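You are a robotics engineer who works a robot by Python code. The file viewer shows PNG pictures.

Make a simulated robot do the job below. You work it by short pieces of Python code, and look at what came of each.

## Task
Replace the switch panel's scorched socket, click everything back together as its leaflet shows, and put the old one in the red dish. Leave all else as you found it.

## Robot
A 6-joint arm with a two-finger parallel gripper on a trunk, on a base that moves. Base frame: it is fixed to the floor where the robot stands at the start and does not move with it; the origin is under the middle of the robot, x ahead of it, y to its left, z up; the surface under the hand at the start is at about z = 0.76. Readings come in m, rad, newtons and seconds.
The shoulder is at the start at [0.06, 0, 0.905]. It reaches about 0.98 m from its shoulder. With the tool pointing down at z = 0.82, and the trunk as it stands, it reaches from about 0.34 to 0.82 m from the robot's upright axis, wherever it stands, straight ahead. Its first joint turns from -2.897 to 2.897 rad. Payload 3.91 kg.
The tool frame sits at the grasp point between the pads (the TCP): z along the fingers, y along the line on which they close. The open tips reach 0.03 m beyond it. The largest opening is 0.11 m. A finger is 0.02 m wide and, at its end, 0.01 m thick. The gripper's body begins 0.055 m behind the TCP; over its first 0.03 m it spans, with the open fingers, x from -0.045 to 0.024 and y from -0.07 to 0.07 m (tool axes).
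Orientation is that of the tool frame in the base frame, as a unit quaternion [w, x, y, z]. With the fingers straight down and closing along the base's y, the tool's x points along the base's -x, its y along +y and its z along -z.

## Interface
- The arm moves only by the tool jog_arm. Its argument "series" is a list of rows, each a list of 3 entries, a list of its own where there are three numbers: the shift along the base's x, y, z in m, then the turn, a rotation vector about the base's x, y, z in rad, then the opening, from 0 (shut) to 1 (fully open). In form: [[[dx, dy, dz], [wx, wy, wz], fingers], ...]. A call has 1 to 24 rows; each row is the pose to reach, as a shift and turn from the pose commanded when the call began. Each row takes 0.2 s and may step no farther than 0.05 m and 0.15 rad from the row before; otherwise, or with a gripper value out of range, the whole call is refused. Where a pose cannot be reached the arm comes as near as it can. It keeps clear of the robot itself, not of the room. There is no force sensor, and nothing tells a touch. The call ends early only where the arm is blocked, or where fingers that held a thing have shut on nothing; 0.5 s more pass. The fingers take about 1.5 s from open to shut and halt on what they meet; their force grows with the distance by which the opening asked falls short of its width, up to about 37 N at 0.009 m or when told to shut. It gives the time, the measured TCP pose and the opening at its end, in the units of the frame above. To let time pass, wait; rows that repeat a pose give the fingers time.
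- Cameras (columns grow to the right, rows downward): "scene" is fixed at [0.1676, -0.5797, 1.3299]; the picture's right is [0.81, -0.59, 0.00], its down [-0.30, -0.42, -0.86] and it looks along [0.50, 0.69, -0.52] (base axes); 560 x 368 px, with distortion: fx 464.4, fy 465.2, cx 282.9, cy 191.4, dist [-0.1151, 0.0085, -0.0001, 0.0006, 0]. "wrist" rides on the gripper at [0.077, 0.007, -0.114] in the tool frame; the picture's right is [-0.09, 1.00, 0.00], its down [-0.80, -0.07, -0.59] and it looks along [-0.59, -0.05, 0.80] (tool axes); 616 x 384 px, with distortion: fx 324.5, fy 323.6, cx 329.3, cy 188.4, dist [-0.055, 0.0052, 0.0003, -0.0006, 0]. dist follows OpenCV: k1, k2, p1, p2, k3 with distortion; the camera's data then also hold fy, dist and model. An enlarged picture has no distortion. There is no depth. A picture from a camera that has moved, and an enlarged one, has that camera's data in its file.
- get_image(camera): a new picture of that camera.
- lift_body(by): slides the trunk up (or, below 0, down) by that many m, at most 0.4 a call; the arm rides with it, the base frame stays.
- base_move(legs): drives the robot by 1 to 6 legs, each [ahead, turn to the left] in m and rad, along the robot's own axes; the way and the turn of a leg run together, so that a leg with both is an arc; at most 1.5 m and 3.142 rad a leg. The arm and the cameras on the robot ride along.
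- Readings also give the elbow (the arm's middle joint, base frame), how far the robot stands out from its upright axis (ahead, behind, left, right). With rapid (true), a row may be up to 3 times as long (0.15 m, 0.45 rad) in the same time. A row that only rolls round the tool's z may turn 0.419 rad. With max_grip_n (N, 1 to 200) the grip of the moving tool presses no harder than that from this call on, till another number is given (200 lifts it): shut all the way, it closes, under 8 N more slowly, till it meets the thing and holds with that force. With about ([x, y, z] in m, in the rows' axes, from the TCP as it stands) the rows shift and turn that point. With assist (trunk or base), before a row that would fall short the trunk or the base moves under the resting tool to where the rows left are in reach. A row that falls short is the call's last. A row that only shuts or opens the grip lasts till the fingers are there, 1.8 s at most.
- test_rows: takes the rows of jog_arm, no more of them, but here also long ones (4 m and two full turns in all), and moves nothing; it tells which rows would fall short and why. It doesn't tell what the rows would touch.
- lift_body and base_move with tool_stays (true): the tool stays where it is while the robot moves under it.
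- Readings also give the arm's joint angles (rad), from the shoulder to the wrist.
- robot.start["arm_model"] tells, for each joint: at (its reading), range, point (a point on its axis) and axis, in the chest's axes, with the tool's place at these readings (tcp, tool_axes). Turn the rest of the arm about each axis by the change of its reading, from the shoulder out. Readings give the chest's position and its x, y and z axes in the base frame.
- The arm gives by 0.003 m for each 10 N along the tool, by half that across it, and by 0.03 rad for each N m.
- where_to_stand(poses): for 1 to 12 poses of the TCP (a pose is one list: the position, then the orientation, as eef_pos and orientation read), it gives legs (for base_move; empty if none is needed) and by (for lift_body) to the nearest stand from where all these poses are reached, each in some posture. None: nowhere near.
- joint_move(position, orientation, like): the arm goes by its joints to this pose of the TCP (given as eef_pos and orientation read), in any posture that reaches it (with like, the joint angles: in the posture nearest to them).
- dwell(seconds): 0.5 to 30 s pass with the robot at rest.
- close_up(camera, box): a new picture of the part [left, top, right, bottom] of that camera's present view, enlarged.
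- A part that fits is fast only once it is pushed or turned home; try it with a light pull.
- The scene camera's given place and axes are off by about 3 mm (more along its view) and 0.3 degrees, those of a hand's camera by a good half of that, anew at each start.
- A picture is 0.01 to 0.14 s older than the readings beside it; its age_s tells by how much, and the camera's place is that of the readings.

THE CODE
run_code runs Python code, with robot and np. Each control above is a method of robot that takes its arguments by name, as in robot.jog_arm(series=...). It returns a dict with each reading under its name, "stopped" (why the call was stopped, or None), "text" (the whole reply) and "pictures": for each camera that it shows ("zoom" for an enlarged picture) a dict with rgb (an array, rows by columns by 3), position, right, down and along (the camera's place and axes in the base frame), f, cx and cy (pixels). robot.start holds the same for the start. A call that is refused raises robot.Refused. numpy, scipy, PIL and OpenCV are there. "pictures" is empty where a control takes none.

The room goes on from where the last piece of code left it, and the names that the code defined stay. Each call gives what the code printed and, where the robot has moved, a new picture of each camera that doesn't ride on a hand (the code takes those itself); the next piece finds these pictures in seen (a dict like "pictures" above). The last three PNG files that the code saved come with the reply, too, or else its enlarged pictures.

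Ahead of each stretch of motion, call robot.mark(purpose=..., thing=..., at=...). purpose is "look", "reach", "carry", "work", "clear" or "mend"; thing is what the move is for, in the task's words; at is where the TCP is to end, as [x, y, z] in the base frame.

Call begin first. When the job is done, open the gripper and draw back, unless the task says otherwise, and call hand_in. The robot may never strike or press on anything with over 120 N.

Request:
begin()

```text
The code runs in /workdir/runs/start0.
time: 0.0
eef_pos: [0.383, 0.2212, 0.982]
orientation: [0.0, -0.001, 1.0, -0.001]
opening: 0.1101
joint angles: [-0.599, 0.003, 0.0, 1.995, 0.0, 1.143, 0.599]
elbow: [0.0938, 0.0212, 1.3048]
trunk travel left (down, up): [-0.33, 0.28]
robot x, y, heading: [0.0009, -0.0023, 0.003]
stands out: [0.439, 0.26, 0.291, 0.263]
chest position: [0.0002, 0.0004, 0.9053]
chest axes: [[1.0, 0.0, 0.0], [0.0, 1.0, 0.0], [0.0, 0.0, 1.0]]
at 0 s; pictures: scene
```

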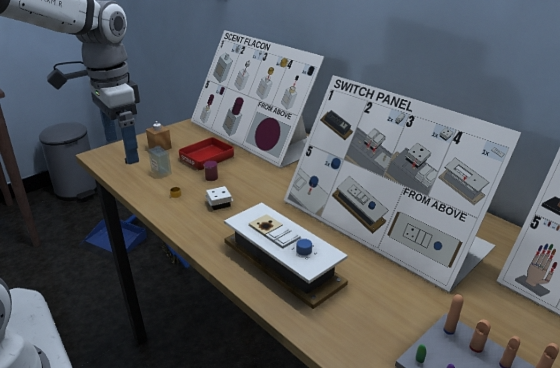

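```python
from PIL import Image
import json
print({k:v for k,v in robot.start.items() if k not in('pictures',)})
def save(p,name):
    Image.fromarray(p['rgb']).save(name)
def cu(cam,box,name):
    r=robot.close_up(camera=cam,box=box)
    p=r['pictures']['zoom']
    save(p,name)
    return p
p=cu('scene',[280,70,530,290],'a.png');print(p['rgb'].shape, {k:v for k,v in p.items() if k!='rgb'})
p=cu('scene',[190,170,360,310],'b.png')
r=robot.get_image(camera='wrist');save(r['pictures']['wrist'],'c.png')
```

```text
{'stopped': None, 'text': 'time: 0.0\neef_pos: [0.383, 0.2212, 0.982]\norientation: [0.0, -0.001, 1.0, -0.001]\nopening: 0.1101\njoint angles: [-0.599, 0.003, 0.0, 1.995, 0.0, 1.143, 0.599]\nelbow: [0.0938, 0.0212, 1.3048]\ntrunk travel left (down, up): [-0.33, 0.28]\nrobot x, y, heading: [0.0009, -0.0023, 0.003]\nstands out: [0.439, 0.26, 0.291, 0.263]\nchest position: [0.0002, 0.0004, 0.9053]\nchest axes: [[1.0, 0.0, 0.0], [0.0, 1.0, 0.0], [0.0, 0.0, 1.0]]', 'time': 0.0, 'eef_pos': [0.383, 0.2212, 0.982], 'orientation': [0.0, -0.001, 1.0, -0.001], 'opening': 0.1101, 'joint angles': [-0.599, 0.003, 0.0, 1.995, 0.0, 1.143, 0.599], 'elbow': [0.0938, 0.0212, 1.3048], 'trunk travel left (down, up)': [-0.33, 0.28], 'robot x, y, heading': [0.0009, -0.0023, 0.003], 'stands out': [0.439, 0.26, 0.291, 0.263], 'chest position': [0.0002, 0.0004, 0.9053], 'chest axes': [[1.0, 0.0, 0.0], [0.0, 1.0, 0.0], [0.0, 0.0, 1.0]], 'arm_model': {'at': [-0.59917, 0.00401, 0.0, 1.99439, -0.00017, 1.14319, 0.59935], 'range': [[-2.86234, 2.86234], [-1.46608, 2.05949], [0.0, 0.0], [0.03491, 2.56563], [-2.86234, 2.86234], [-2.00713, 2.00713], [-3.00197, 3.00197]], 'point': [[0.06, 0.0, -0.1598], [0.06, 0.0, 0.0002], [0.0603, 0.0002, 0.1202], [0.0925, 0.0222, 0.4], [0.1944, 0.0918, 0.3853],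 [0.3835, 0.2209, 0.281], [0.3835, 0.2209, 0.211]], 'axis': [[0.0, 0.0, -1.0], [-0.5639, 0.8258, 0.0], [0.0, 0.0, 0.0], [-0.5639, 0.8258, 0.0], [0.7515, 0.5132, -0.4146], [-0.564, 0.8258, -0.0001], [0.0001, -0.0001, -1.0]], 'slides': [False, False, False, False, False, False, False], 'tcp': [0.3835, 0.2209, 0.076], 'tool_axes': [[-1.0, 0.0002, -0.0001], [0.0002, 1.0, -0.0001], [0.0001, -0.0001, -1.0]]}}
(369, 560, 3) {'position': array([ 0.1676, -0.5797,  1.3299]), 'right': array([ 0.8084, -0.5887,  0.    ]), 'down': array([-0.3043, -0.4178, -0.8561]), 'along': array([ 0.5039,  0.692 , -0.5169]), 'f': 748.6, 'cx': 74.4, 'cy': 203.8, 'age_s': 0.027}
at 0 s; pictures: a.png, b.png, c.png
```

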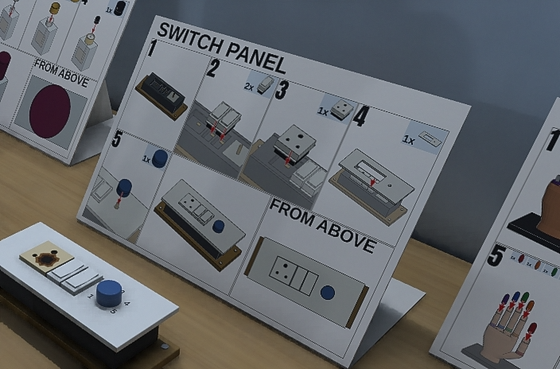

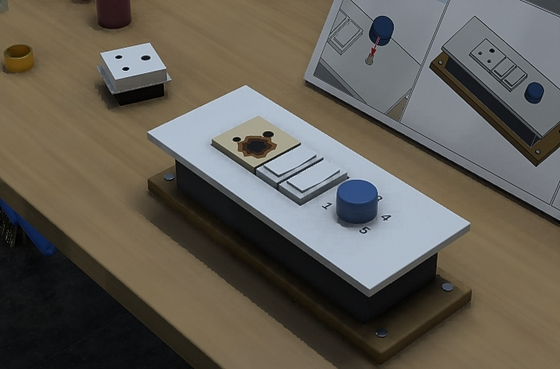

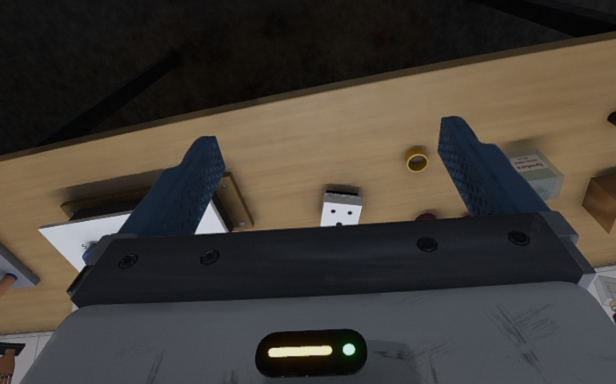

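```python
p=cu('scene',[315,90,405,180],'a.png')
p=cu('scene',[375,105,460,195],'b.png')
p=cu('scene',[430,120,520,210],'c.png')
```

```text
at 0 s; pictures: a.png, b.png, c.png
```

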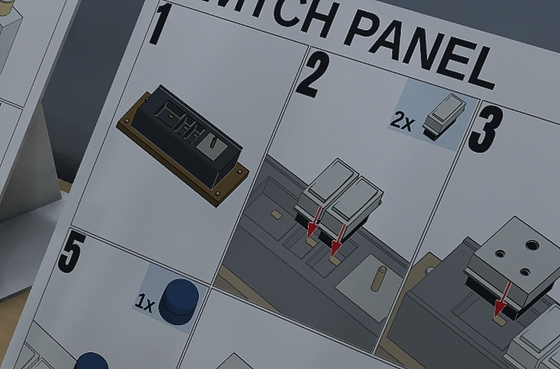

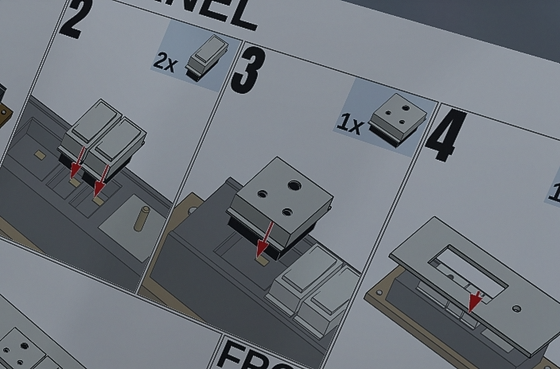

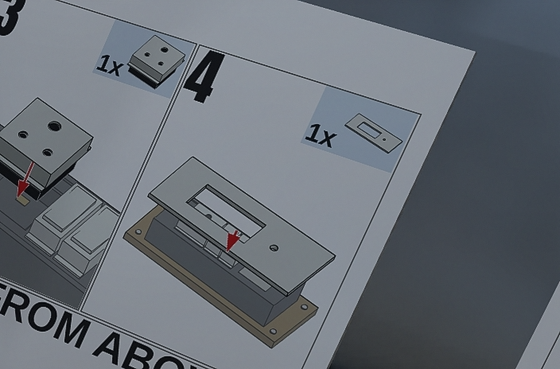

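```python
p=cu('scene',[280,140,365,225],'a.png')
p=cu('scene',[320,165,405,245],'b.png')
p=cu('scene',[380,190,475,275],'c.png')
```

```text
at 0 s; pictures: a.png, b.png, c.png
```

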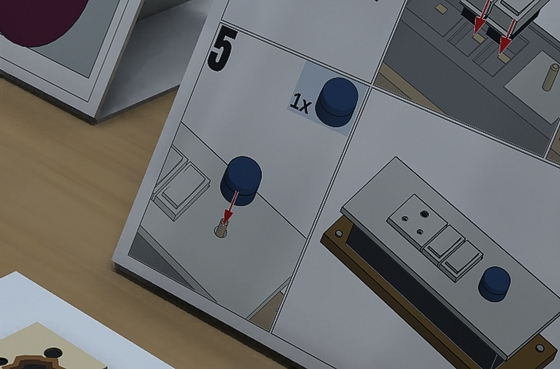

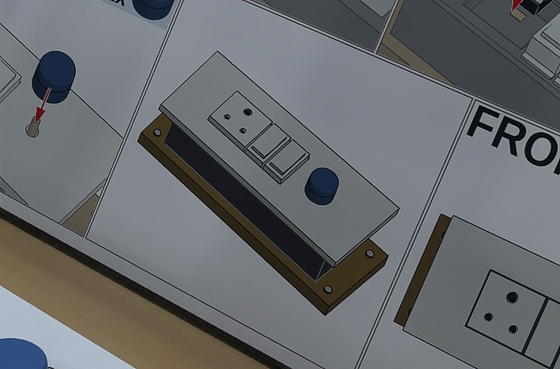

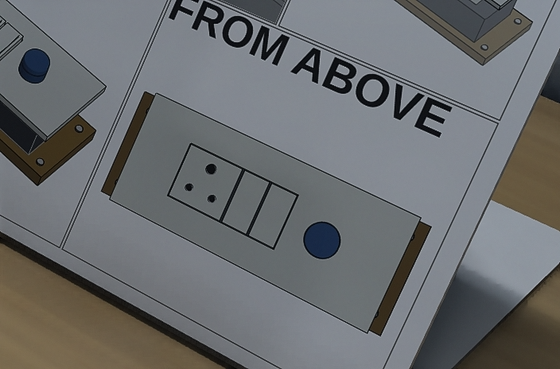

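```python
p=cu('scene',[190,178,250,218],'a.png')
p=cu('scene',[240,205,330,265],'b.png')
p=cu('scene',[130,110,260,210],'c.png')
```

```text
at 0 s; pictures: a.png, b.png, c.png
```

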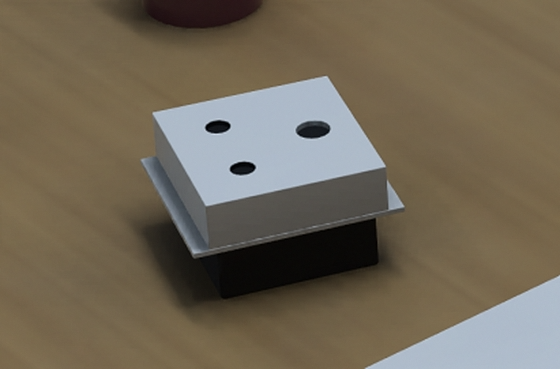

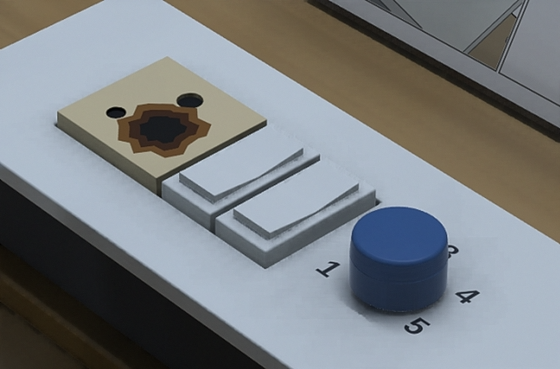

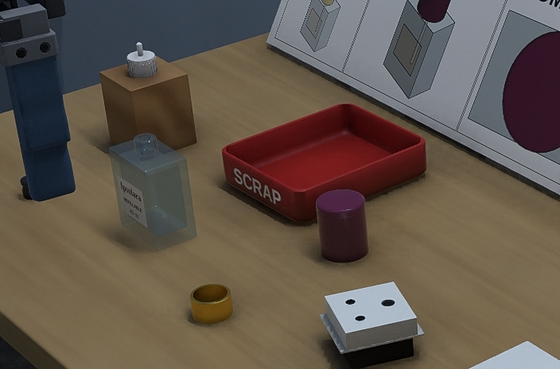

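```python
import cv2
from scipy.spatial.transform import Rotation as Rot
from scipy.optimize import least_squares
np.set_printoptions(precision=4,suppress=True)
def ray(p,u,v):
    if 'dist' in p and p['dist'] is not None:
        K=np.array([[p['f'],0,p['cx']],[0,p.get('fy',p['f']),p['cy']],[0,0,1]])
        x,y=cv2.undistortPoints(np.array([[[u,v]]],float),K,np.array(p['dist'],float))[0,0]
    else:
        x=(u-p['cx'])/p['f'];y=(v-p['cy'])/p['f']
    d=np.array(p['along'])+x*np.array(p['right'])+y*np.array(p['down'])
    return np.array(p['position']),d/np.linalg.norm(d)
def onz(p,u,v,z):
    o,d=ray(p,u,v);return o+d*(z-o[2])/d[2]
def tri(obs):
    A=np.zeros((3,3));b=np.zeros(3);rs=[ray(*o) for o in obs]
    for o,d in rs:
        M=np.eye(3)-np.outer(d,d);A+=M;b+=M@o
    X=np.linalg.solve(A,b)
    return X,[round(float(np.linalg.norm(np.cross(X-o,d))),4) for o,d in rs]
def proj(p,X):
    X=np.atleast_2d(X)-np.array(p['position'])
    z=X@np.array(p['along']);x=X@np.array(p['right'])/z;y=X@np.array(p['down'])/z
    if 'dist' in p and p['dist'] is not None:
        k1,k2,p1,p2,k3=p['dist'];r2=x*x+y*y;s=1+k1*r2+k2*r2*r2+k3*r2**3
        x,y=x*s+2*p1*x*y+p2*(r2+2*x*x),y*s+p1*(r2+2*y*y)+2*p2*x*y
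    return np.stack([x*p['f']+p['cx'],y*p.get('fy',p['f'])+p['cy']],1)
def big(p,name,s=2):
    im=Image.fromarray(p['rgb']);im.resize((im.width*s,im.height*s),Image.BICUBIC).save(name)
W0=robot.get_image(camera='wrist')['pictures']['wrist'];print({k:v for k,v in W0.items() if k!='rgb'})
S0=robot.get_image(camera='scene')['pictures']['scene']
w_sock=cu('wrist',[290,170,393,234],'a.png');print({k:v for k,v in w_sock.items() if k!='rgb'})
w_pan=cu('wrist',[20,140,270,296],'b.png');big(w_pan,'b.png')
s_pan=cu('scene',[205,195,365,310],'c.png');big(s_pan,'c.png')
s_sock=cu('scene',[190,178,250,218],'d.jpg')
```

```text
{'position': array([0.3055, 0.2286, 1.0951]), 'right': array([0.0878, 0.9961, 0.0004]), 'down': array([ 0.8014, -0.0708,  0.594 ]), 'along': array([ 0.5917, -0.0518, -0.8045]), 'f': 324.5, 'cx': 329.3, 'cy': 188.4, 'fy': 323.6, 'dist': array([-0.055 ,  0.0052,  0.0003, -0.0006,  0.    ]), 'model': 'radial', 'age_s': 0.055}
{'position': array([0.3055, 0.2286, 1.0951]), 'right': array([0.0878, 0.9961, 0.0004]), 'down': array([ 0.8014, -0.0708,  0.594 ]), 'along': array([ 0.5917, -0.0518, -0.8045]), 'f': 1935.9, 'cx': 234.8, 'cy': 110.6, 'age_s': 0.055}
at 0 s; pictures: a.png, b.png, c.png
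```

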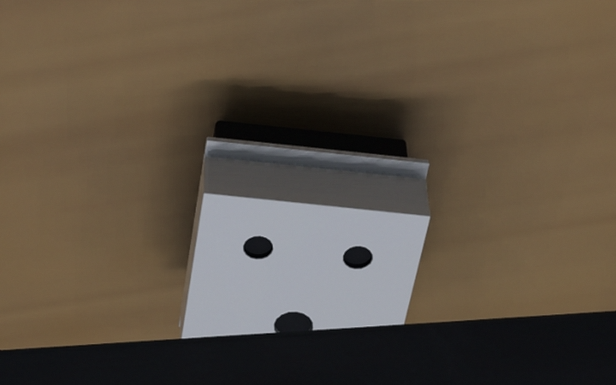

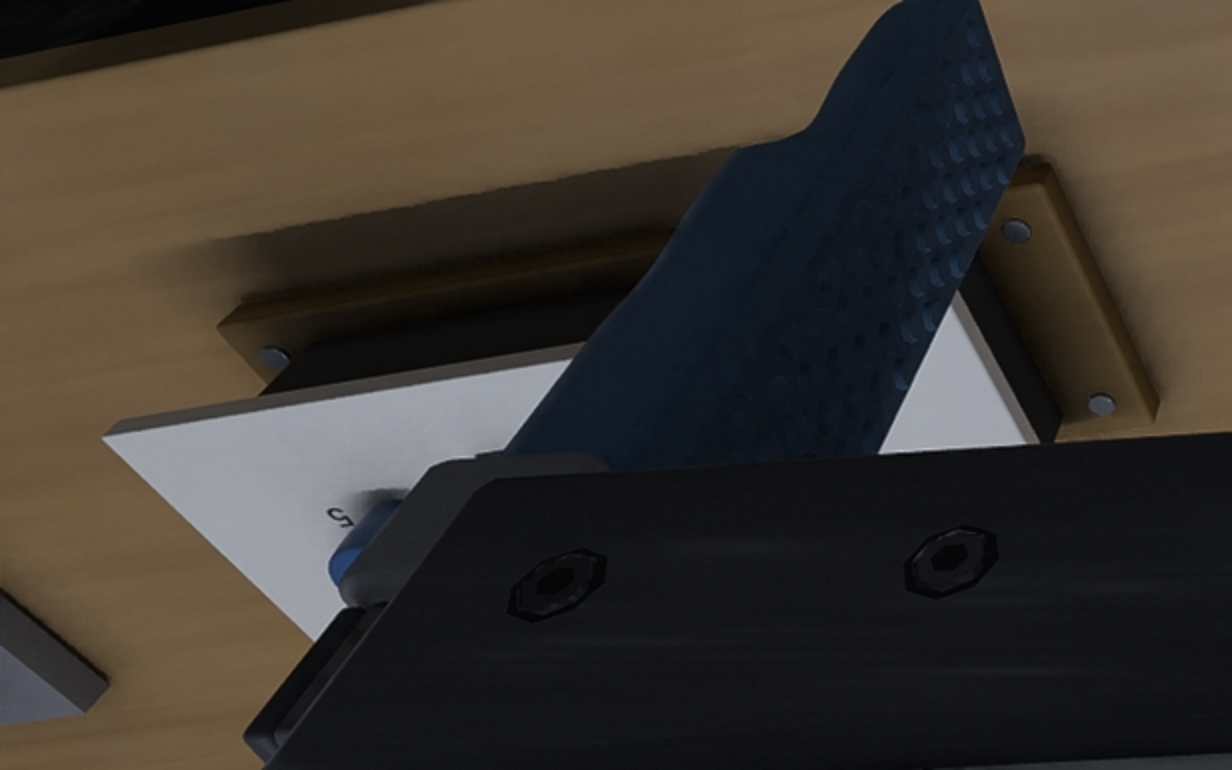

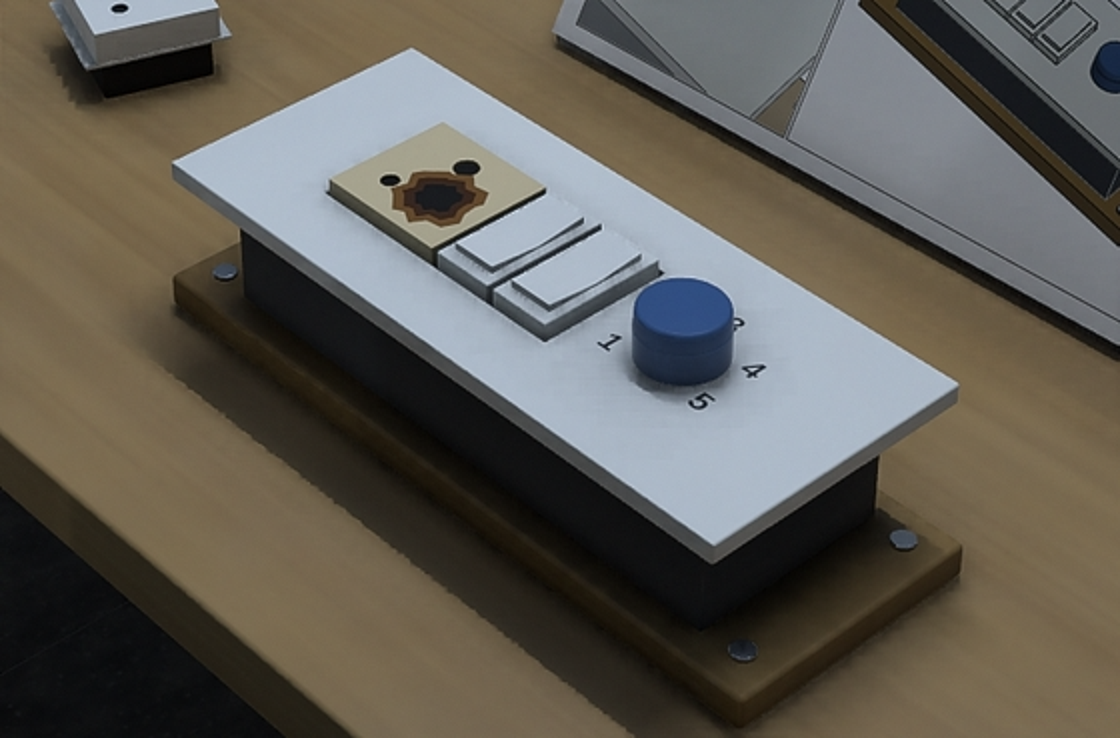

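```python
h=lambda u,v,s=2:((u+.5)/s-.5,(v+.5)/s-.5)
for n,a,b in [('h1',(243,168),(258,247)),('h2',(218,127),(358,257)),('hb',(313,129),(293,325)),('c1',(205,206),(204,193)),('c2',(153,112),(430,216)),('bot',(224,298),(216,121)),('fl1',(194,255),(206,140)),('fl2',(140,160),(429,163))]:
    print(n,tri([(s_sock,*a),(w_sock,*b)]))
for n,a,b in [('pc',(712,546),(103,437)),('s1',(741,650),(273,357)),('s2',(225,271),(1016,231)),('bc',(742,699),(218,326))]:
    print(n,tri([(s_pan,*h(*a)),(w_pan,*h(*b))]))
for z in(.81,.815,.82):
    C=np.array([onz(s_pan,*h(*a),z) for a in [(712,546),(172,163),(411,47),(959,383)]]);print(z,C,np.linalg.norm(C-np.roll(C,1,0),axis=1))
```

```text
h1 (array([0.5611, 0.2108, 0.7929]), [0.0012, 0.0012])
h2 (array([0.5655, 0.231 , 0.793 ]), [0.0013, 0.0013])
hb (array([0.5834, 0.2164, 0.793 ]), [0.0011, 0.0011])
c1 (array([0.5458, 0.2012, 0.7929]), [0.0015, 0.0015])
c2 (array([0.5557, 0.246 , 0.7933]), [0.0012, 0.0012])
bot (array([0.5494, 0.2031, 0.7644]), [0.0014, 0.0014])
fl1 (array([0.5421, 0.2018, 0.7802]), [0.0015, 0.0015])
fl2 (array([0.5516, 0.2469, 0.7808]), [0.0015, 0.0015])
pc (array([ 0.5358, -0.1465,  0.8205]), [0.0014, 0.0014])
s1 (array([ 0.5503, -0.1429,  0.7736]), [0.0013, 0.0013])
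s2 (array([0.5243, 0.0796, 0.7754]), [0.0014, 0.0014])
bc (array([ 0.5405, -0.1551,  0.7709]), [0.001, 0.001])
0.81 [[ 0.5416 -0.1385  0.81  ]
 [ 0.5156  0.095   0.81  ]
 [ 0.6124  0.107   0.81  ]
 [ 0.6387 -0.127   0.81  ]] [0.0978 0.2349 0.0975 0.2355]
0.815 [[ 0.538  -0.1427  0.815 ]
 [ 0.5123  0.0885  0.815 ]
 [ 0.6082  0.1004  0.815 ]
 [ 0.6342 -0.1314  0.815 ]] [0.0968 0.2327 0.0966 0.2333]
0.82 [[ 0.5344 -0.1469  0.82  ]
 [ 0.509   0.082   0.82  ]
 [ 0.6039  0.0938  0.82  ]
 [ 0.6297 -0.1357  0.82  ]] [0.0959 0.2304 0.0957 0.231 ]
at 0 s; pictures: none, as the robot has not moved
```

```python
def topmap(p,z,xr,yr,res,name,grid=.05):
    xs=np.arange(xr[1],xr[0],-res);ys=np.arange(yr[1],yr[0],-res)
    X,Y=np.meshgrid(xs,ys,indexing='ij')
    uv=proj(p,np.stack([X.ravel(),Y.ravel(),np.full(X.size,z)],1)).reshape(*X.shape,2).astype(np.float32)
    im=cv2.remap(p['rgb'],uv[...,0],uv[...,1],cv2.INTER_CUBIC)
    if grid:
        ov=im.copy()
        for x in np.arange(np.ceil(xr[0]/grid)*grid,xr[1],grid):
            r=int(round((xr[1]-x)/res));cv2.line(ov,(0,r),(im.shape[1],r),(0,255,255),1);cv2.putText(im,'%.2f'%x,(2,r-2),0,.4,(255,255,0),1);cv2.putText(ov,'%.2f'%x,(2,r-2),0,.4,(255,255,0),1)
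        for y in np.arange(np.ceil(yr[0]/grid)*grid,yr[1],grid):
            c=int(round((yr[1]-y)/res));cv2.line(ov,(c,0),(c,im.shape[0]),(0,255,255),1);cv2.putText(im,'%.2f'%y,(c+2,12),0,.4,(255,255,0),1);cv2.putText(ov,'%.2f'%y,(c+2,12),0,.4,(255,255,0),1)
        im=cv2.addWeighted(im,.7,ov,.3,0)
    Image.fromarray(im).save(name);return im
topmap(S0,.763,(.35,.95),(-.55,.65),.001,'a.png')
p=cu('scene',[435,150,500,205],'b.png');big(p,'b.png')
p=cu('scene',[315,103,365,145],'c.png');big(p,'c.png')
for z in(.835,.84,.845):print(onz(s_pan,*h(683,306),z))
print(onz(s_pan,*h(682,355),.82))
```

```text
[ 0.5777 -0.0797  0.835 ]
[ 0.5736 -0.0848  0.84  ]
[ 0.5694 -0.0898  0.845 ]
[ 0.5762 -0.0818  0.82  ]
at 0 s; pictures: a.png, b.png, c.png
```

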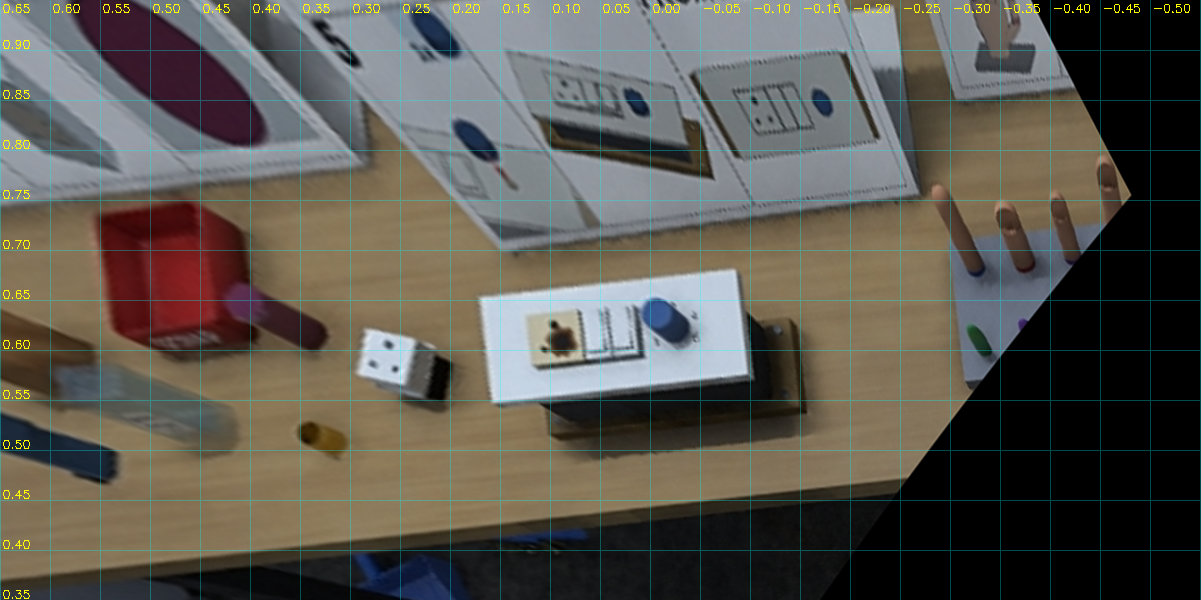

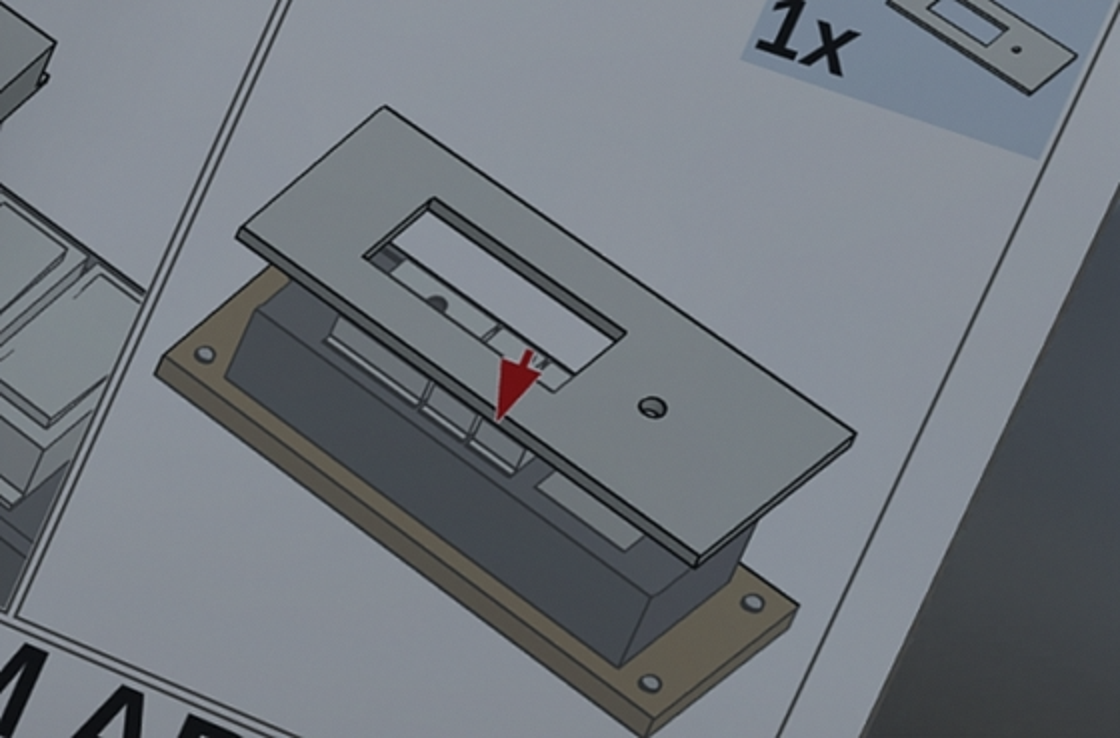

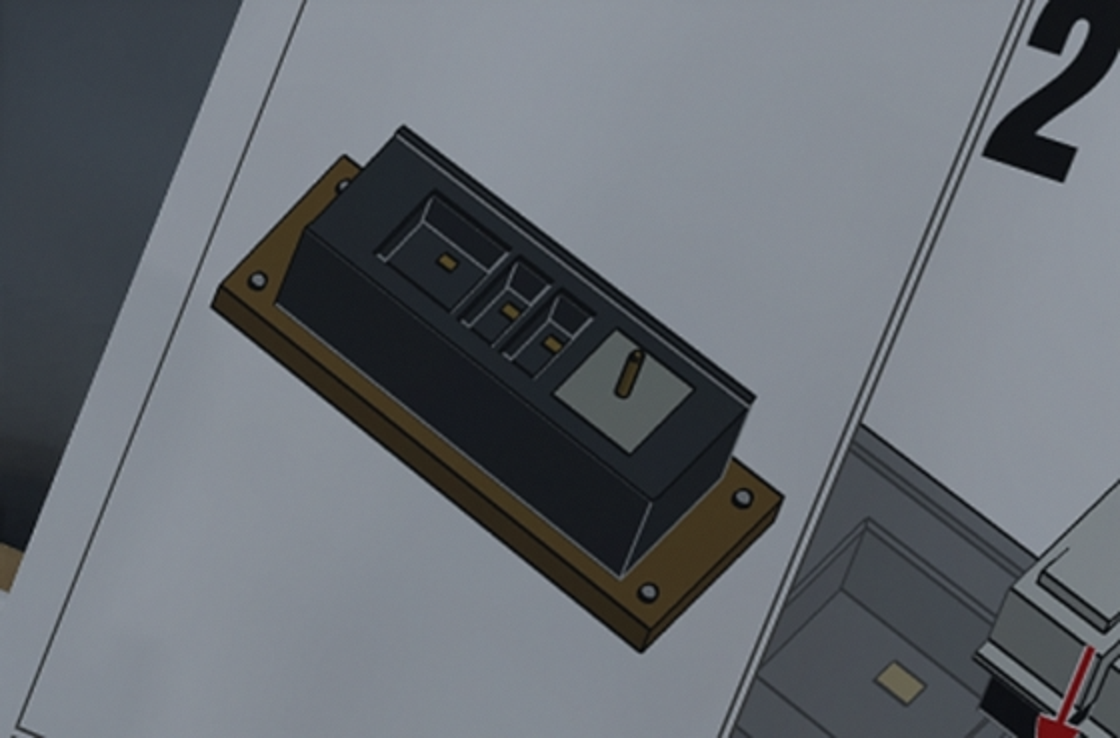

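```python
R0=Rot.from_quat([0,1,0,0])
def Ry(deg): return Rot.from_euler('z',deg,degrees=True)*R0
def q2R(q): return Rot.from_quat([q[1],q[2],q[3],q[0]])
cmd={'p':np.array([0.3835,0.2212,0.9815]),'R':R0,'g':1.0}
last=robot.start
def yaw_of(r):
    e=(q2R(r['orientation'])*R0.inv()).as_euler('zyx',degrees=True);return e
def send(poses,show=True,**kw):
    global last
    rows=[[list(map(float,p-cmd['p'])),list(map(float,(R*cmd['R'].inv()).as_rotvec())),float(np.clip(g,0,1))] for p,R,g in poses]
    r=robot.jog_arm(series=rows,**kw);last=r
    cmd['p'],cmd['R'],cmd['g']=np.array(poses[-1][0],float),poses[-1][1],poses[-1][2]
    if r['stopped']: print('STOPPED',r['text'])
    if show: print('t',r['time'],'cmd',cmd['p'],'meas',r['eef_pos'],'ypr',yaw_of(r),'open',r['opening'])
    return r
def plan(pts,R=None,g=None,n=None,vmax=.04,rwin=(0,1),gwin=(0,1),rnd=.02):
    # smooth path through way points with rounded corners
    P=[cmd['p']]+[np.array(p,float) for p in pts]
    D=[P[0]]
    for i in range(1,len(P)-1):
        a,b,c=P[i-1],P[i],P[i+1]
        la,lc=np.linalg.norm(b-a),np.linalg.norm(c-b)
        ra,rc=min(rnd,la*.5),min(rnd,lc*.5)
        s,e=b+(a-b)/la*ra,b+(c-b)/lc*rc
        for t in np.linspace(0,1,12):D.append((1-t)**2*s+2*t*(1-t)*b+t*t*e)
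    D.append(P[-1]);D=np.array(D)
    S=np.r_[0,np.cumsum(np.linalg.norm(np.diff(D,axis=0),axis=1))];L=S[-1]
    R=cmd['R'] if R is None else R;g=cmd['g'] if g is None else g
    rv=(R*cmd['R'].inv()).as_rotvec()
    if n is None:n=int(min(24,max(2,np.ceil(1.5*L/vmax),np.ceil(1.5*np.linalg.norm(rv)/.135/(rwin[1]-rwin[0])))))
    out=[]
    for i in range(1,n+1):
        t=i/n;s=3*t*t-2*t**3
        p=np.array([np.interp(s*L,S,D[:,k]) for k in range(3)]) if L>0 else D[0]
        tr=np.clip((t-rwin[0])/(rwin[1]-rwin[0]),0,1);sr=3*tr*tr-2*tr**3
        sg=np.clip((t-gwin[0])/(gwin[1]-gwin[0]),0,1)
        out.append((p,Rot.from_rotvec(rv*sr)*cmd['R'],cmd['g']+(g-cmd['g'])*sg))
    return out
def go(pts,kw={},**k): return send(plan(pts,**k),**kw)
views={}
def wv(name,fn='a.png',s=2):
    r=robot.get_image(camera='wrist');p=r['pictures']['wrist'];p['eef']=np.array(last['eef_pos']);p['q']=last['orientation'];views[name]=p
    if fn: big(p,fn,s)
    return p
YAW=-83.4
robot.mark(purpose='reach',thing='knob of the switch panel',at=[0.574,-0.084,0.855])
go([[0.574,-0.084,0.905]],R=Ry(YAW),g=0.5)
p=wv('k_pre');print(p['position'],last['joint angles'])
```

```text
t 3.9 cmd [ 0.574 -0.084  0.905] meas [0.5743, -0.0853, 0.9037] ypr [-83.3527  -0.1618   0.0094] open 0.055
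[ 0.571  -0.0085  1.017 ] [0.164, 0.375, 0.0, 1.724, 0.0, 1.038, 1.292]
at 4 s; pictures: scene, a.png
```

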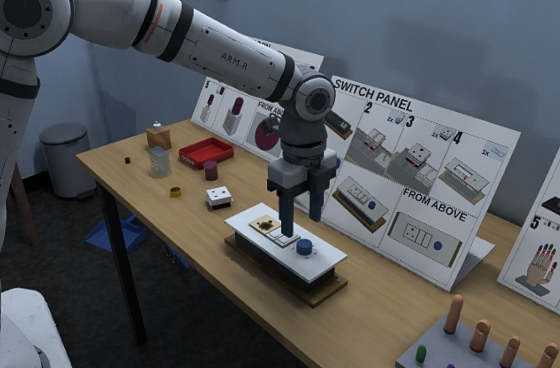

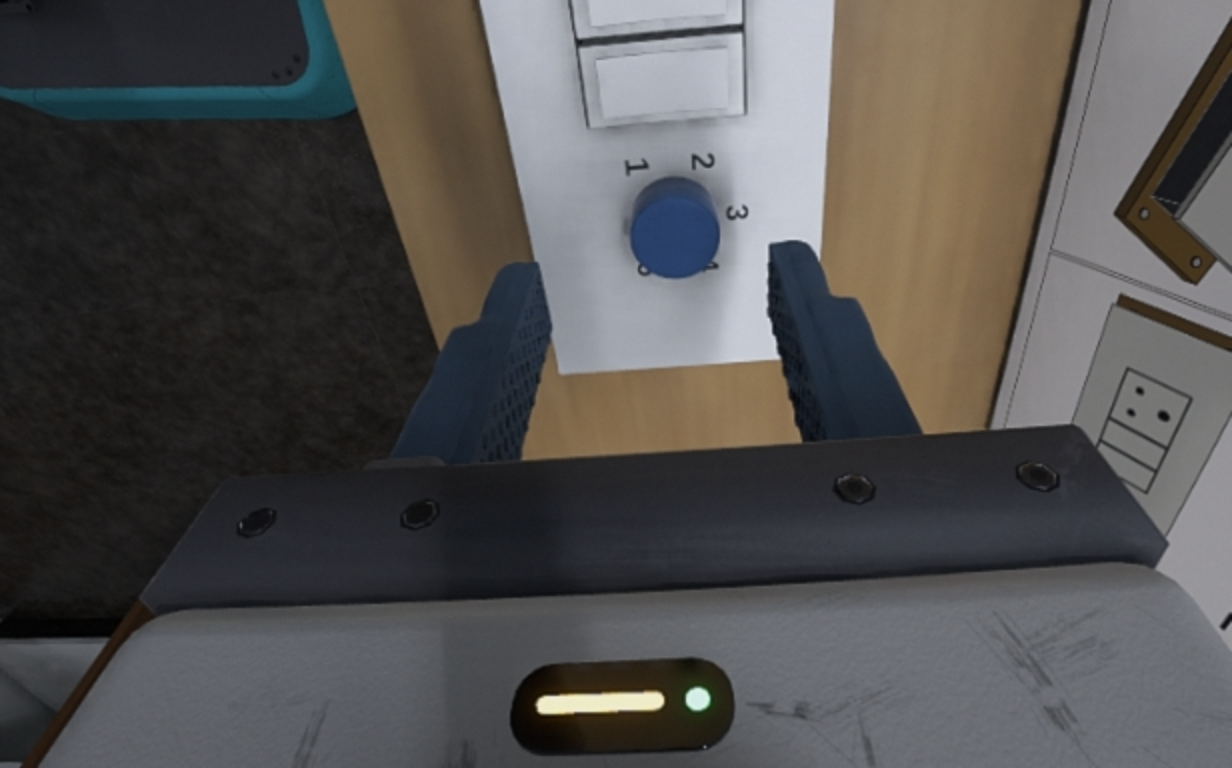

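```python
def wz(name,box,fn,s=2):
    p=robot.close_up(camera='wrist',box=box)['pictures']['zoom'];p['eef']=np.array(last['eef_pos']);p['q']=last['orientation'];p['cam']='w';views[name]=p
    if fn: big(p,fn,s)
    return p
def sz(name,box,fn,s=2):
    p=robot.close_up(camera='scene',box=box)['pictures']['zoom'];p['eef']=np.array(last['eef_pos']);p['q']=last['orientation'];p['cam']='s';views[name]=p
    if fn: big(p,fn,s)
    return p
wz('k1',[230,70,430,195],'a.png');wz('k2',[230,0,430,125],'b.png');sz('k3',[255,195,355,261],'c.png')
print(robot.get_image(camera='wrist')['text'])
```

```text
taken
at 4 s; pictures: a.png, b.png, c.png
```

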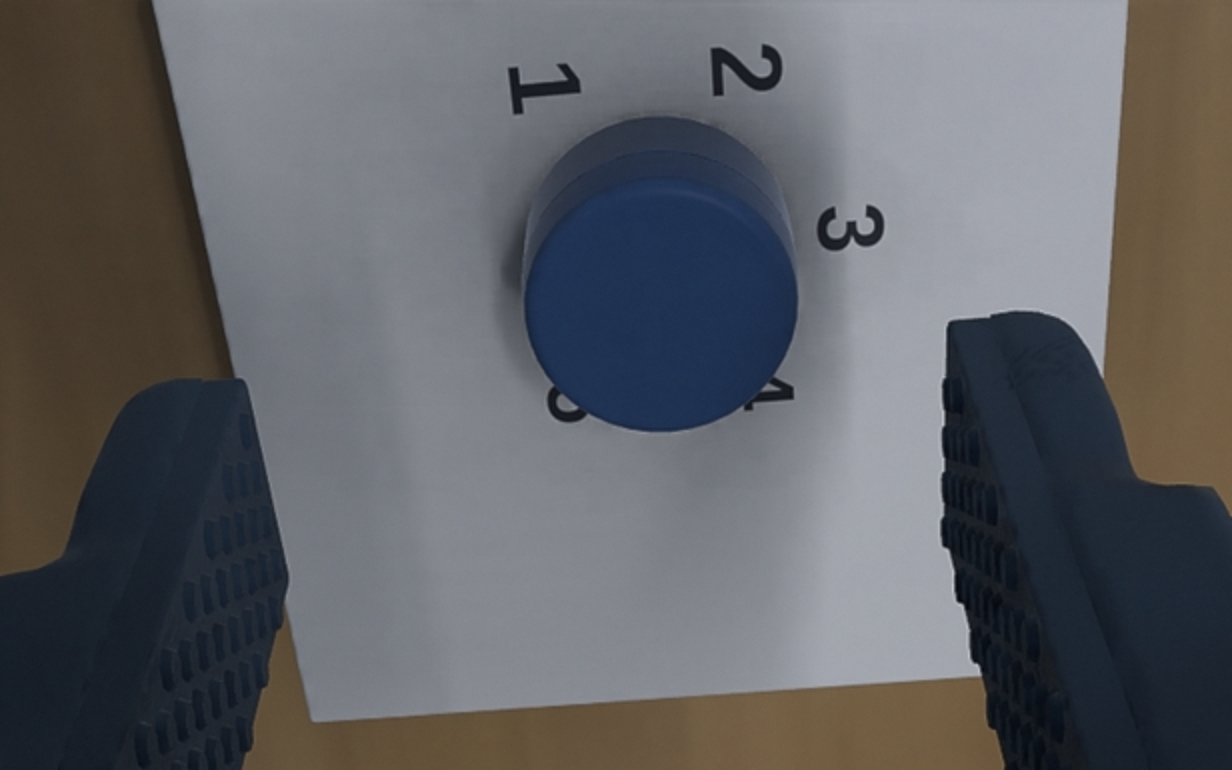

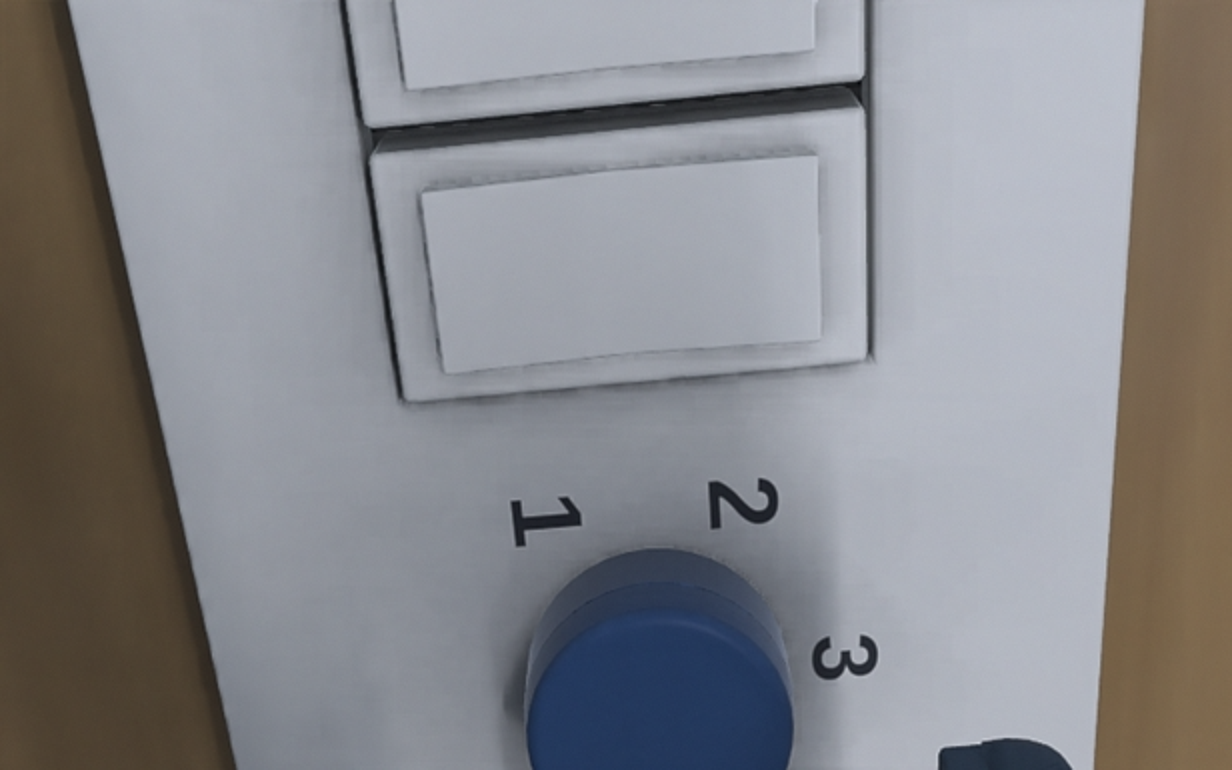

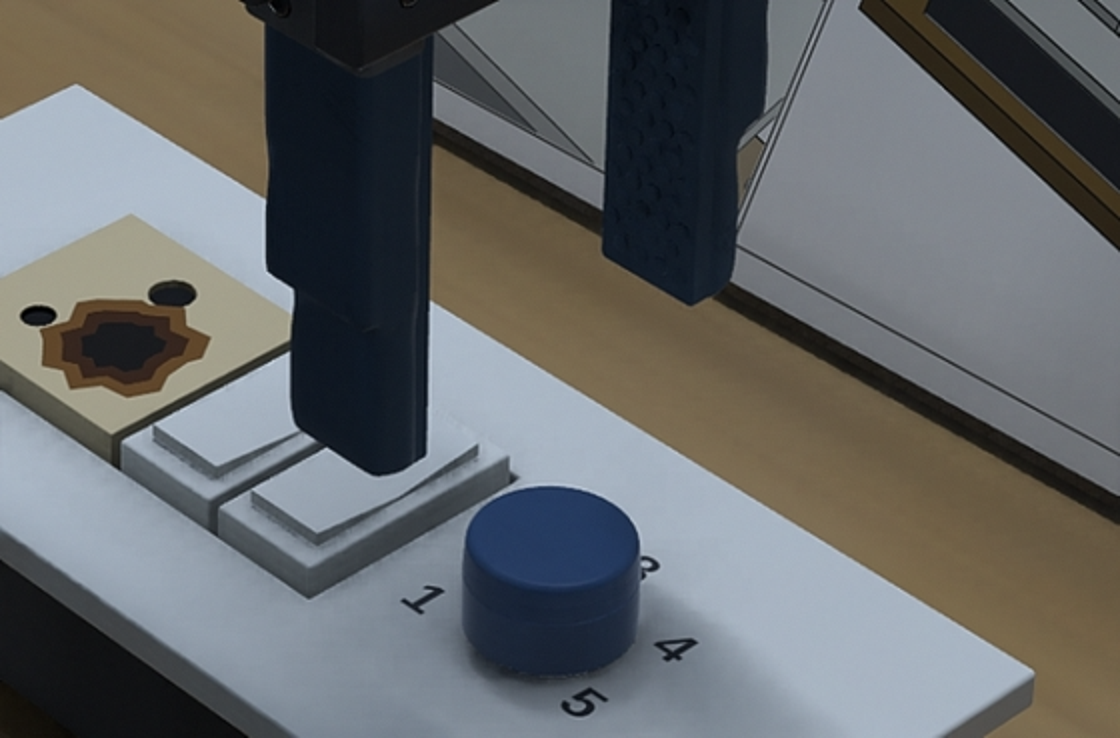

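```python
for n,p,c in [('w_sock',w_sock,'w'),('w_pan',w_pan,'w'),('s_sock',s_sock,'s'),('s_pan',s_pan,'s')]:
    p['cam']=c;p['eef']=np.array(robot.start['eef_pos']);p['q']=robot.start['orientation'];views[n]=p
views['k_pre']['cam']='w'
OBS={}
def ob(n,*a):
    for v,u,w,s in a: OBS.setdefault(n,[]).append((v,*h(u,w,s)))
for n,a,b in [('h1',(243,168),(258,247)),('h2',(218,127),(358,257)),('c1',(205,206),(204,193)),('c2',(153,112),(430,216)),('bot',(224,298),(216,121))]:
    ob(n,('s_sock',*a,1),('w_sock',*b,1))
for n,a,b in [('pc',(712,546),(103,437)),('s1',(741,650),(273,357)),('s2',(225,271),(1016,231))]:
    ob(n,('s_pan',*a,2),('w_pan',*b,2))
ob('pc',('k1',313,722,2))
for n,a,b in [('sw1',(405,401),(308,570)),('sw2',(866,359),(509,457)),('sw3',(371,155),(219,508)),('r1',(445,373),(317,533)),('r2',(821,340),(478,444)),('r3',(424,194),(251,491))]:
    ob(n,('k2',*a,2),('k3',*b,2))
# finger tip corners: view,u,v,sx,sy,opening
FT=[('k1',*h(244,379),1,-1,.055),('k1',*h(289,580),-1,-1,.055),('k1',*h(949,321),1,1,.055),('k3',*h(604,254),1,1,.055),('k3',*h(693,305),-1,1,.055),('k3',*h(426,458),-1,-1,.055)]
CAL={'s':np.zeros(6),'w':np.zeros(6)}
def cc(p,cal=None):
    if isinstance(p,str):p=views[p]
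    c=(cal or CAL)[p['cam']];A=np.stack([p['right'],p['down'],p['along']],1)
    B=A@Rot.from_rotvec(c[3:]).as_matrix();q=dict(p)
    q['position']=p['position']+A@c[:3];q['right'],q['down'],q['along']=B.T
    return q
def rayres(p,u,v,X):
    o,d=ray(p,u,v);e=(X-o)-d*((X-o)@d);return [e@p['right'],e@p['down']]
def bundle():
    names=list(OBS);X0=np.array([tri([(cc(v),u,w) for v,u,w in OBS[n]])[0] for n in names])
    def f(x):
        cal={'s':x[:6],'w':x[6:12]};ft=x[12:15];X=x[15:].reshape(-1,3)
        V={k:cc(views[k],cal) for k in set([o[0] for n in names for o in OBS[n]]+[t[0] for t in FT])}
        r=list(x[:3]/[.003,.003,.005])+list(x[3:6]/.005)+list(x[6:9]/.0017)+list(x[9:12]/.003)+list(ft/[.0007,.0007,.001])
        for n,Xn in zip(names,X):
            for v,u,w in OBS[n]: r+=list(np.array(rayres(V[v],u,w,Xn))/.0003)
        for v,u,w,sx,sy,o in FT:
            p=V[v];Xn=p['eef']+q2R(p['q']).apply([sx*(.01+ft[0]),sy*(o/2+ft[1]),.03+ft[2]])
            r+=list(np.array(rayres(p,u,w,Xn))/.0004)
        return np.array(r)
    s=least_squares(f,np.r_[CAL['s'],CAL['w'],0,0,0,X0.ravel()],x_scale=.001)
    CAL['s'],CAL['w']=s.x[:6],s.x[6:12]
    print('cal',CAL,'ft',s.x[12:15],'rms',np.sqrt(np.mean(s.fun**2)),'max',np.abs(s.fun).max())
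    return dict(zip(names,s.x[15:].reshape(-1,3)))
PT=bundle()
for k,v in PT.items():print(k,v)
print('knob top',tri([(cc('k1'),*h(661,309)),(cc('k3'),*h(552,536))]))
zt=PT['pc'][2]
for v,a in [('k1',(313,722)),('k1',(975,678)),('k1',(153,0)),('k1',(1128,0)),('k1',(1104,370)),('k2',(69,0)),('k2',(1145,0))]:print(v,a,onz(cc(v),*h(*a),zt))
C=np.array([onz(cc('s_pan'),*h(*a),zt) for a in [(712,546),(172,163),(411,47),(959,383)]]);print(C,np.linalg.norm(C-np.roll(C,1,0),axis=1),C.mean(0))
```

```text
cal {'s': array([ 0.0038, -0.0008, -0.005 , -0.0024,  0.0033, -0.0029]), 'w': array([ 0.0026, -0.0015, -0.0027, -0.0022, -0.0047, -0.0019])} ft [-0.0003  0.001   0.0006] rms 0.48622203627745153 max 1.604286282040047
h1 [0.5675 0.2113 0.7867]
h2 [0.5722 0.2321 0.7864]
c1 [0.5519 0.2014 0.7868]
c2 [0.5624 0.2475 0.7865]
bot [0.5554 0.2032 0.7579]
pc [ 0.5388 -0.153   0.8197]
s1 [ 0.5536 -0.1491  0.772 ]
s2 [0.5288 0.0768 0.7709]
sw1 [ 0.5538 -0.0596  0.8244]
sw2 [ 0.5983 -0.0546  0.8242]
sw3 [ 0.5516 -0.0381  0.8244]
r1 [ 0.5581 -0.0561  0.8276]
r2 [ 0.5935 -0.0522  0.8274]
r3 [ 0.5564 -0.0406  0.8272]
knob top (array([ 0.5798, -0.0884,  0.8373]), [0.0002, 0.0002])
k1 (313, 722) [ 0.5388 -0.1533  0.8197]
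k1 (975, 678) [ 0.6209 -0.1441  0.8197]
k1 (153, 0) [ 0.5288 -0.065   0.8197]
k1 (1128, 0) [ 0.6249 -0.0624  0.8197]
k1 (1104, 370) [ 0.6295 -0.1022  0.8197]
k2 (69, 0) [ 0.5246 -0.0271  0.8197]
k2 (1145, 0) [ 0.6206 -0.0246  0.8197]
[[ 0.5386 -0.153   0.8197]
 [ 0.5126  0.0758  0.8197]
 [ 0.6079  0.0876  0.8197]
 [ 0.6344 -0.1417  0.8197]] [0.0965 0.2302 0.096  0.2309] [ 0.5734 -0.0328  0.8197]
at 4 s; pictures: none, as the robot has not moved
```

```python
def mount(p):
    R=q2R(p['q']);A=np.stack([p['right'],p['down'],p['along']],1)
    return R.inv().apply(p['position']-p['eef']),R.inv().as_matrix()@A
for v in ['w_sock','k_pre','k1','k2']:
    print(v,views[v]['position'],*mount(views[v]))
am=robot.start['arm_model']
def fk(r):
    p=np.array(am['tcp']);A=np.array(am['tool_axes']).T
    for j in range(6,-1,-1):
        ax=np.array(am['axis'][j]);
        if not ax.any():continue
        R=Rot.from_rotvec(ax/np.linalg.norm(ax)*(r['joint angles'][j]-am['at'][j]));o=np.array(am['point'][j])
        p=o+R.apply(p-o);A=R.as_matrix()@A
    Cx=np.array(r['chest axes']).T
    return np.array(r['chest position'])+Cx@p,(Rot.from_matrix(Cx@A)*R0.inv()).as_euler('zyx',degrees=True)
print(fk(robot.start),fk(last));print(last['text'])
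for v,u,w,sx,sy,o in FT:
    p=views[v];X=p['eef']+q2R(p['q']).apply([sx*.01,sy*o/2,.03]);print(v,sx,sy,np.array(rayres(p,u,w,X)))
print(tri([(views['k1'],*h(661,309)),(views['k3'],*h(552,536))]))
```

```text
w_sock [0.3055 0.2286 1.0951] [ 0.0775  0.0073 -0.1131] [[-0.0898 -0.8013 -0.5916]
 [ 0.9959 -0.0736 -0.0514]
 [-0.0024 -0.5939  0.8046]]
k_pre [ 0.571  -0.0085  1.017 ] [ 0.0766  0.0059 -0.1133] [[-0.0894 -0.8003 -0.593 ]
 [ 0.9959 -0.0701 -0.0555]
 [ 0.0029 -0.5956  0.8033]]
k1 [ 0.571  -0.0085  1.017 ] [ 0.0766  0.0059 -0.1133] [[-0.0894 -0.8003 -0.593 ]
 [ 0.9959 -0.0701 -0.0555]
 [ 0.0029 -0.5956  0.8033]]
k2 [ 0.571  -0.0085  1.017 ] [ 0.0766  0.0059 -0.1133] [[-0.0894 -0.8003 -0.593 ]
 [ 0.9959 -0.0701 -0.0555]
 [ 0.0029 -0.5956  0.8033]]
(array([0.3835, 0.2211, 0.9815]), array([-0.0052, -0.0287,  0.0206])) (array([ 0.5745, -0.0849,  0.905 ]), array([-83.4283,  -0.2554,  -0.0365]))
time: 3.9
eef_pos: [0.5743, -0.0853, 0.9037]
orientation: [0.001, 0.665, 0.747, 0.001]
opening: 0.055
joint angles: [0.164, 0.375, 0.0, 1.724, 0.0, 1.038, 1.292]
elbow: [0.2396, -0.0286, 1.2654]
joints allow a turn about the tool's z of: [1.571, -4.189]
trunk travel left (down, up): [-0.33, 0.28]
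robot x, y, heading: [0.0009, -0.0023, 0.003]
stands out: [0.632, 0.26, 0.263, 0.263]
chest position: [0.0003, 0.0002, 0.9053]
chest axes: [[1.0, 0.0, -0.0001], [0.0, 1.0, 0.0001], [0.0001, -0.0001, 1.0]]
k1 1 -1 [ 0.0022 -0.0018]
k1 -1 -1 [ 0.0023 -0.0008]
k1 1 1 [ 0.0014 -0.0015]
k3 1 1 [0.0059 0.0009]
k3 -1 1 [0.0065 0.0014]
k3 -1 -1 [0.0077 0.0005]
(array([ 0.5755, -0.0868,  0.8413]), [0.0027, 0.0027])
at 4 s; pictures: none, as the robot has not moved
```

```python
MP=np.array([.077,.0068,-.1136])
MR=Rot.from_matrix(np.mean([mount(views[v])[1] for v in ['w_sock','k1']],0))
def toolpose(p):
    A=Rot.from_matrix(np.stack([p['right'],p['down'],p['along']],1));R=A*MR.inv()
    return p['position']-R.apply(MP),R
def R2q(R):
    x,y,z,w=R.as_quat();return [w,x,y,z]
LOG=[]
def now():
    p=robot.get_image(camera='wrist')['pictures']['wrist'];return toolpose(p)
def stamp(p,cam,name,fn,s):
    t,R=toolpose(p) if cam=='w' else now()
    p['eef'],p['q'],p['cam']=t,R2q(R),cam;p['read']=(np.array(last['eef_pos']),last['orientation']);p['open']=last['opening'];p['cmd']=dict(cmd);views[name]=p
    if fn:big(p,fn,s)
    return p
def wz(name,box,fn,s=2):return stamp(robot.close_up(camera='wrist',box=box)['pictures']['zoom'],'w',name,fn,s)
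def sz(name,box,fn,s=2):return stamp(robot.close_up(camera='scene',box=box)['pictures']['zoom'],'s',name,fn,s)
def wv(name,fn='a.png',s=2):return stamp(robot.get_image(camera='wrist')['pictures']['wrist'],'w',name,fn,s)
def ypr(R):return (R*R0.inv()).as_euler('ZYX',degrees=True)
def where():
    t,R=now();print('tool',t,ypr(R),'tool-cmd',t-cmd['p']);return t,R
t,R=where()
for v in ['k1','k2','k3','k_pre']:views[v]['eef'],views[v]['q']=t,R2q(R)
PT=bundle();print(PT['pc'],PT['bot'],PT['c1'])
K,e=tri([(cc('k1'),*h(661,309)),(cc('k3'),*h(552,536))]);print(K,e,K-t)
tgt=cmd['p']+np.r_[(K-t)[:2],PT['pc'][2]+.0345-t[2]];print(tgt)
robot.mark(purpose='reach',thing='knob of the switch panel',at=tgt.tolist())
go([tgt],n=5,g=.42)
t,R=where()
wz('k4',[240,90,410,196],'a.png');sz('k5',[265,215,345,268],'b.png')
```

```text
tool [ 0.5732 -0.0859  0.9035] [-83.3421  -0.0575   0.0063] tool-cmd [-0.0008 -0.0019 -0.0015]
cal {'s': array([ 0.0032,  0.    , -0.0032, -0.0022,  0.0037, -0.0007]), 'w': array([ 0.0015, -0.0009, -0.002 , -0.0004, -0.0054, -0.0002])} ft [-0.0004  0.001   0.0004] rms 0.4178132365628974 max 1.8135610511182878
[ 0.5377 -0.1532  0.8198] [0.5547 0.2019 0.7585] [0.5512 0.2001 0.7873]
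[ 0.5786 -0.0889  0.8374] [0.0001, 0.0001] [ 0.0054 -0.003  -0.0661]
[ 0.5794 -0.087   0.8558]
t 5.3 cmd [ 0.5794 -0.087   0.8558] meas [0.5784, -0.0889, 0.8558] ypr [-83.3527   0.      -0.    ] open 0.0466
tool [ 0.5779 -0.088   0.8572] [-83.2739   0.0823   0.0366] tool-cmd [-0.0015 -0.001   0.0014]
at 5 s; pictures: scene, a.png, b.png
```

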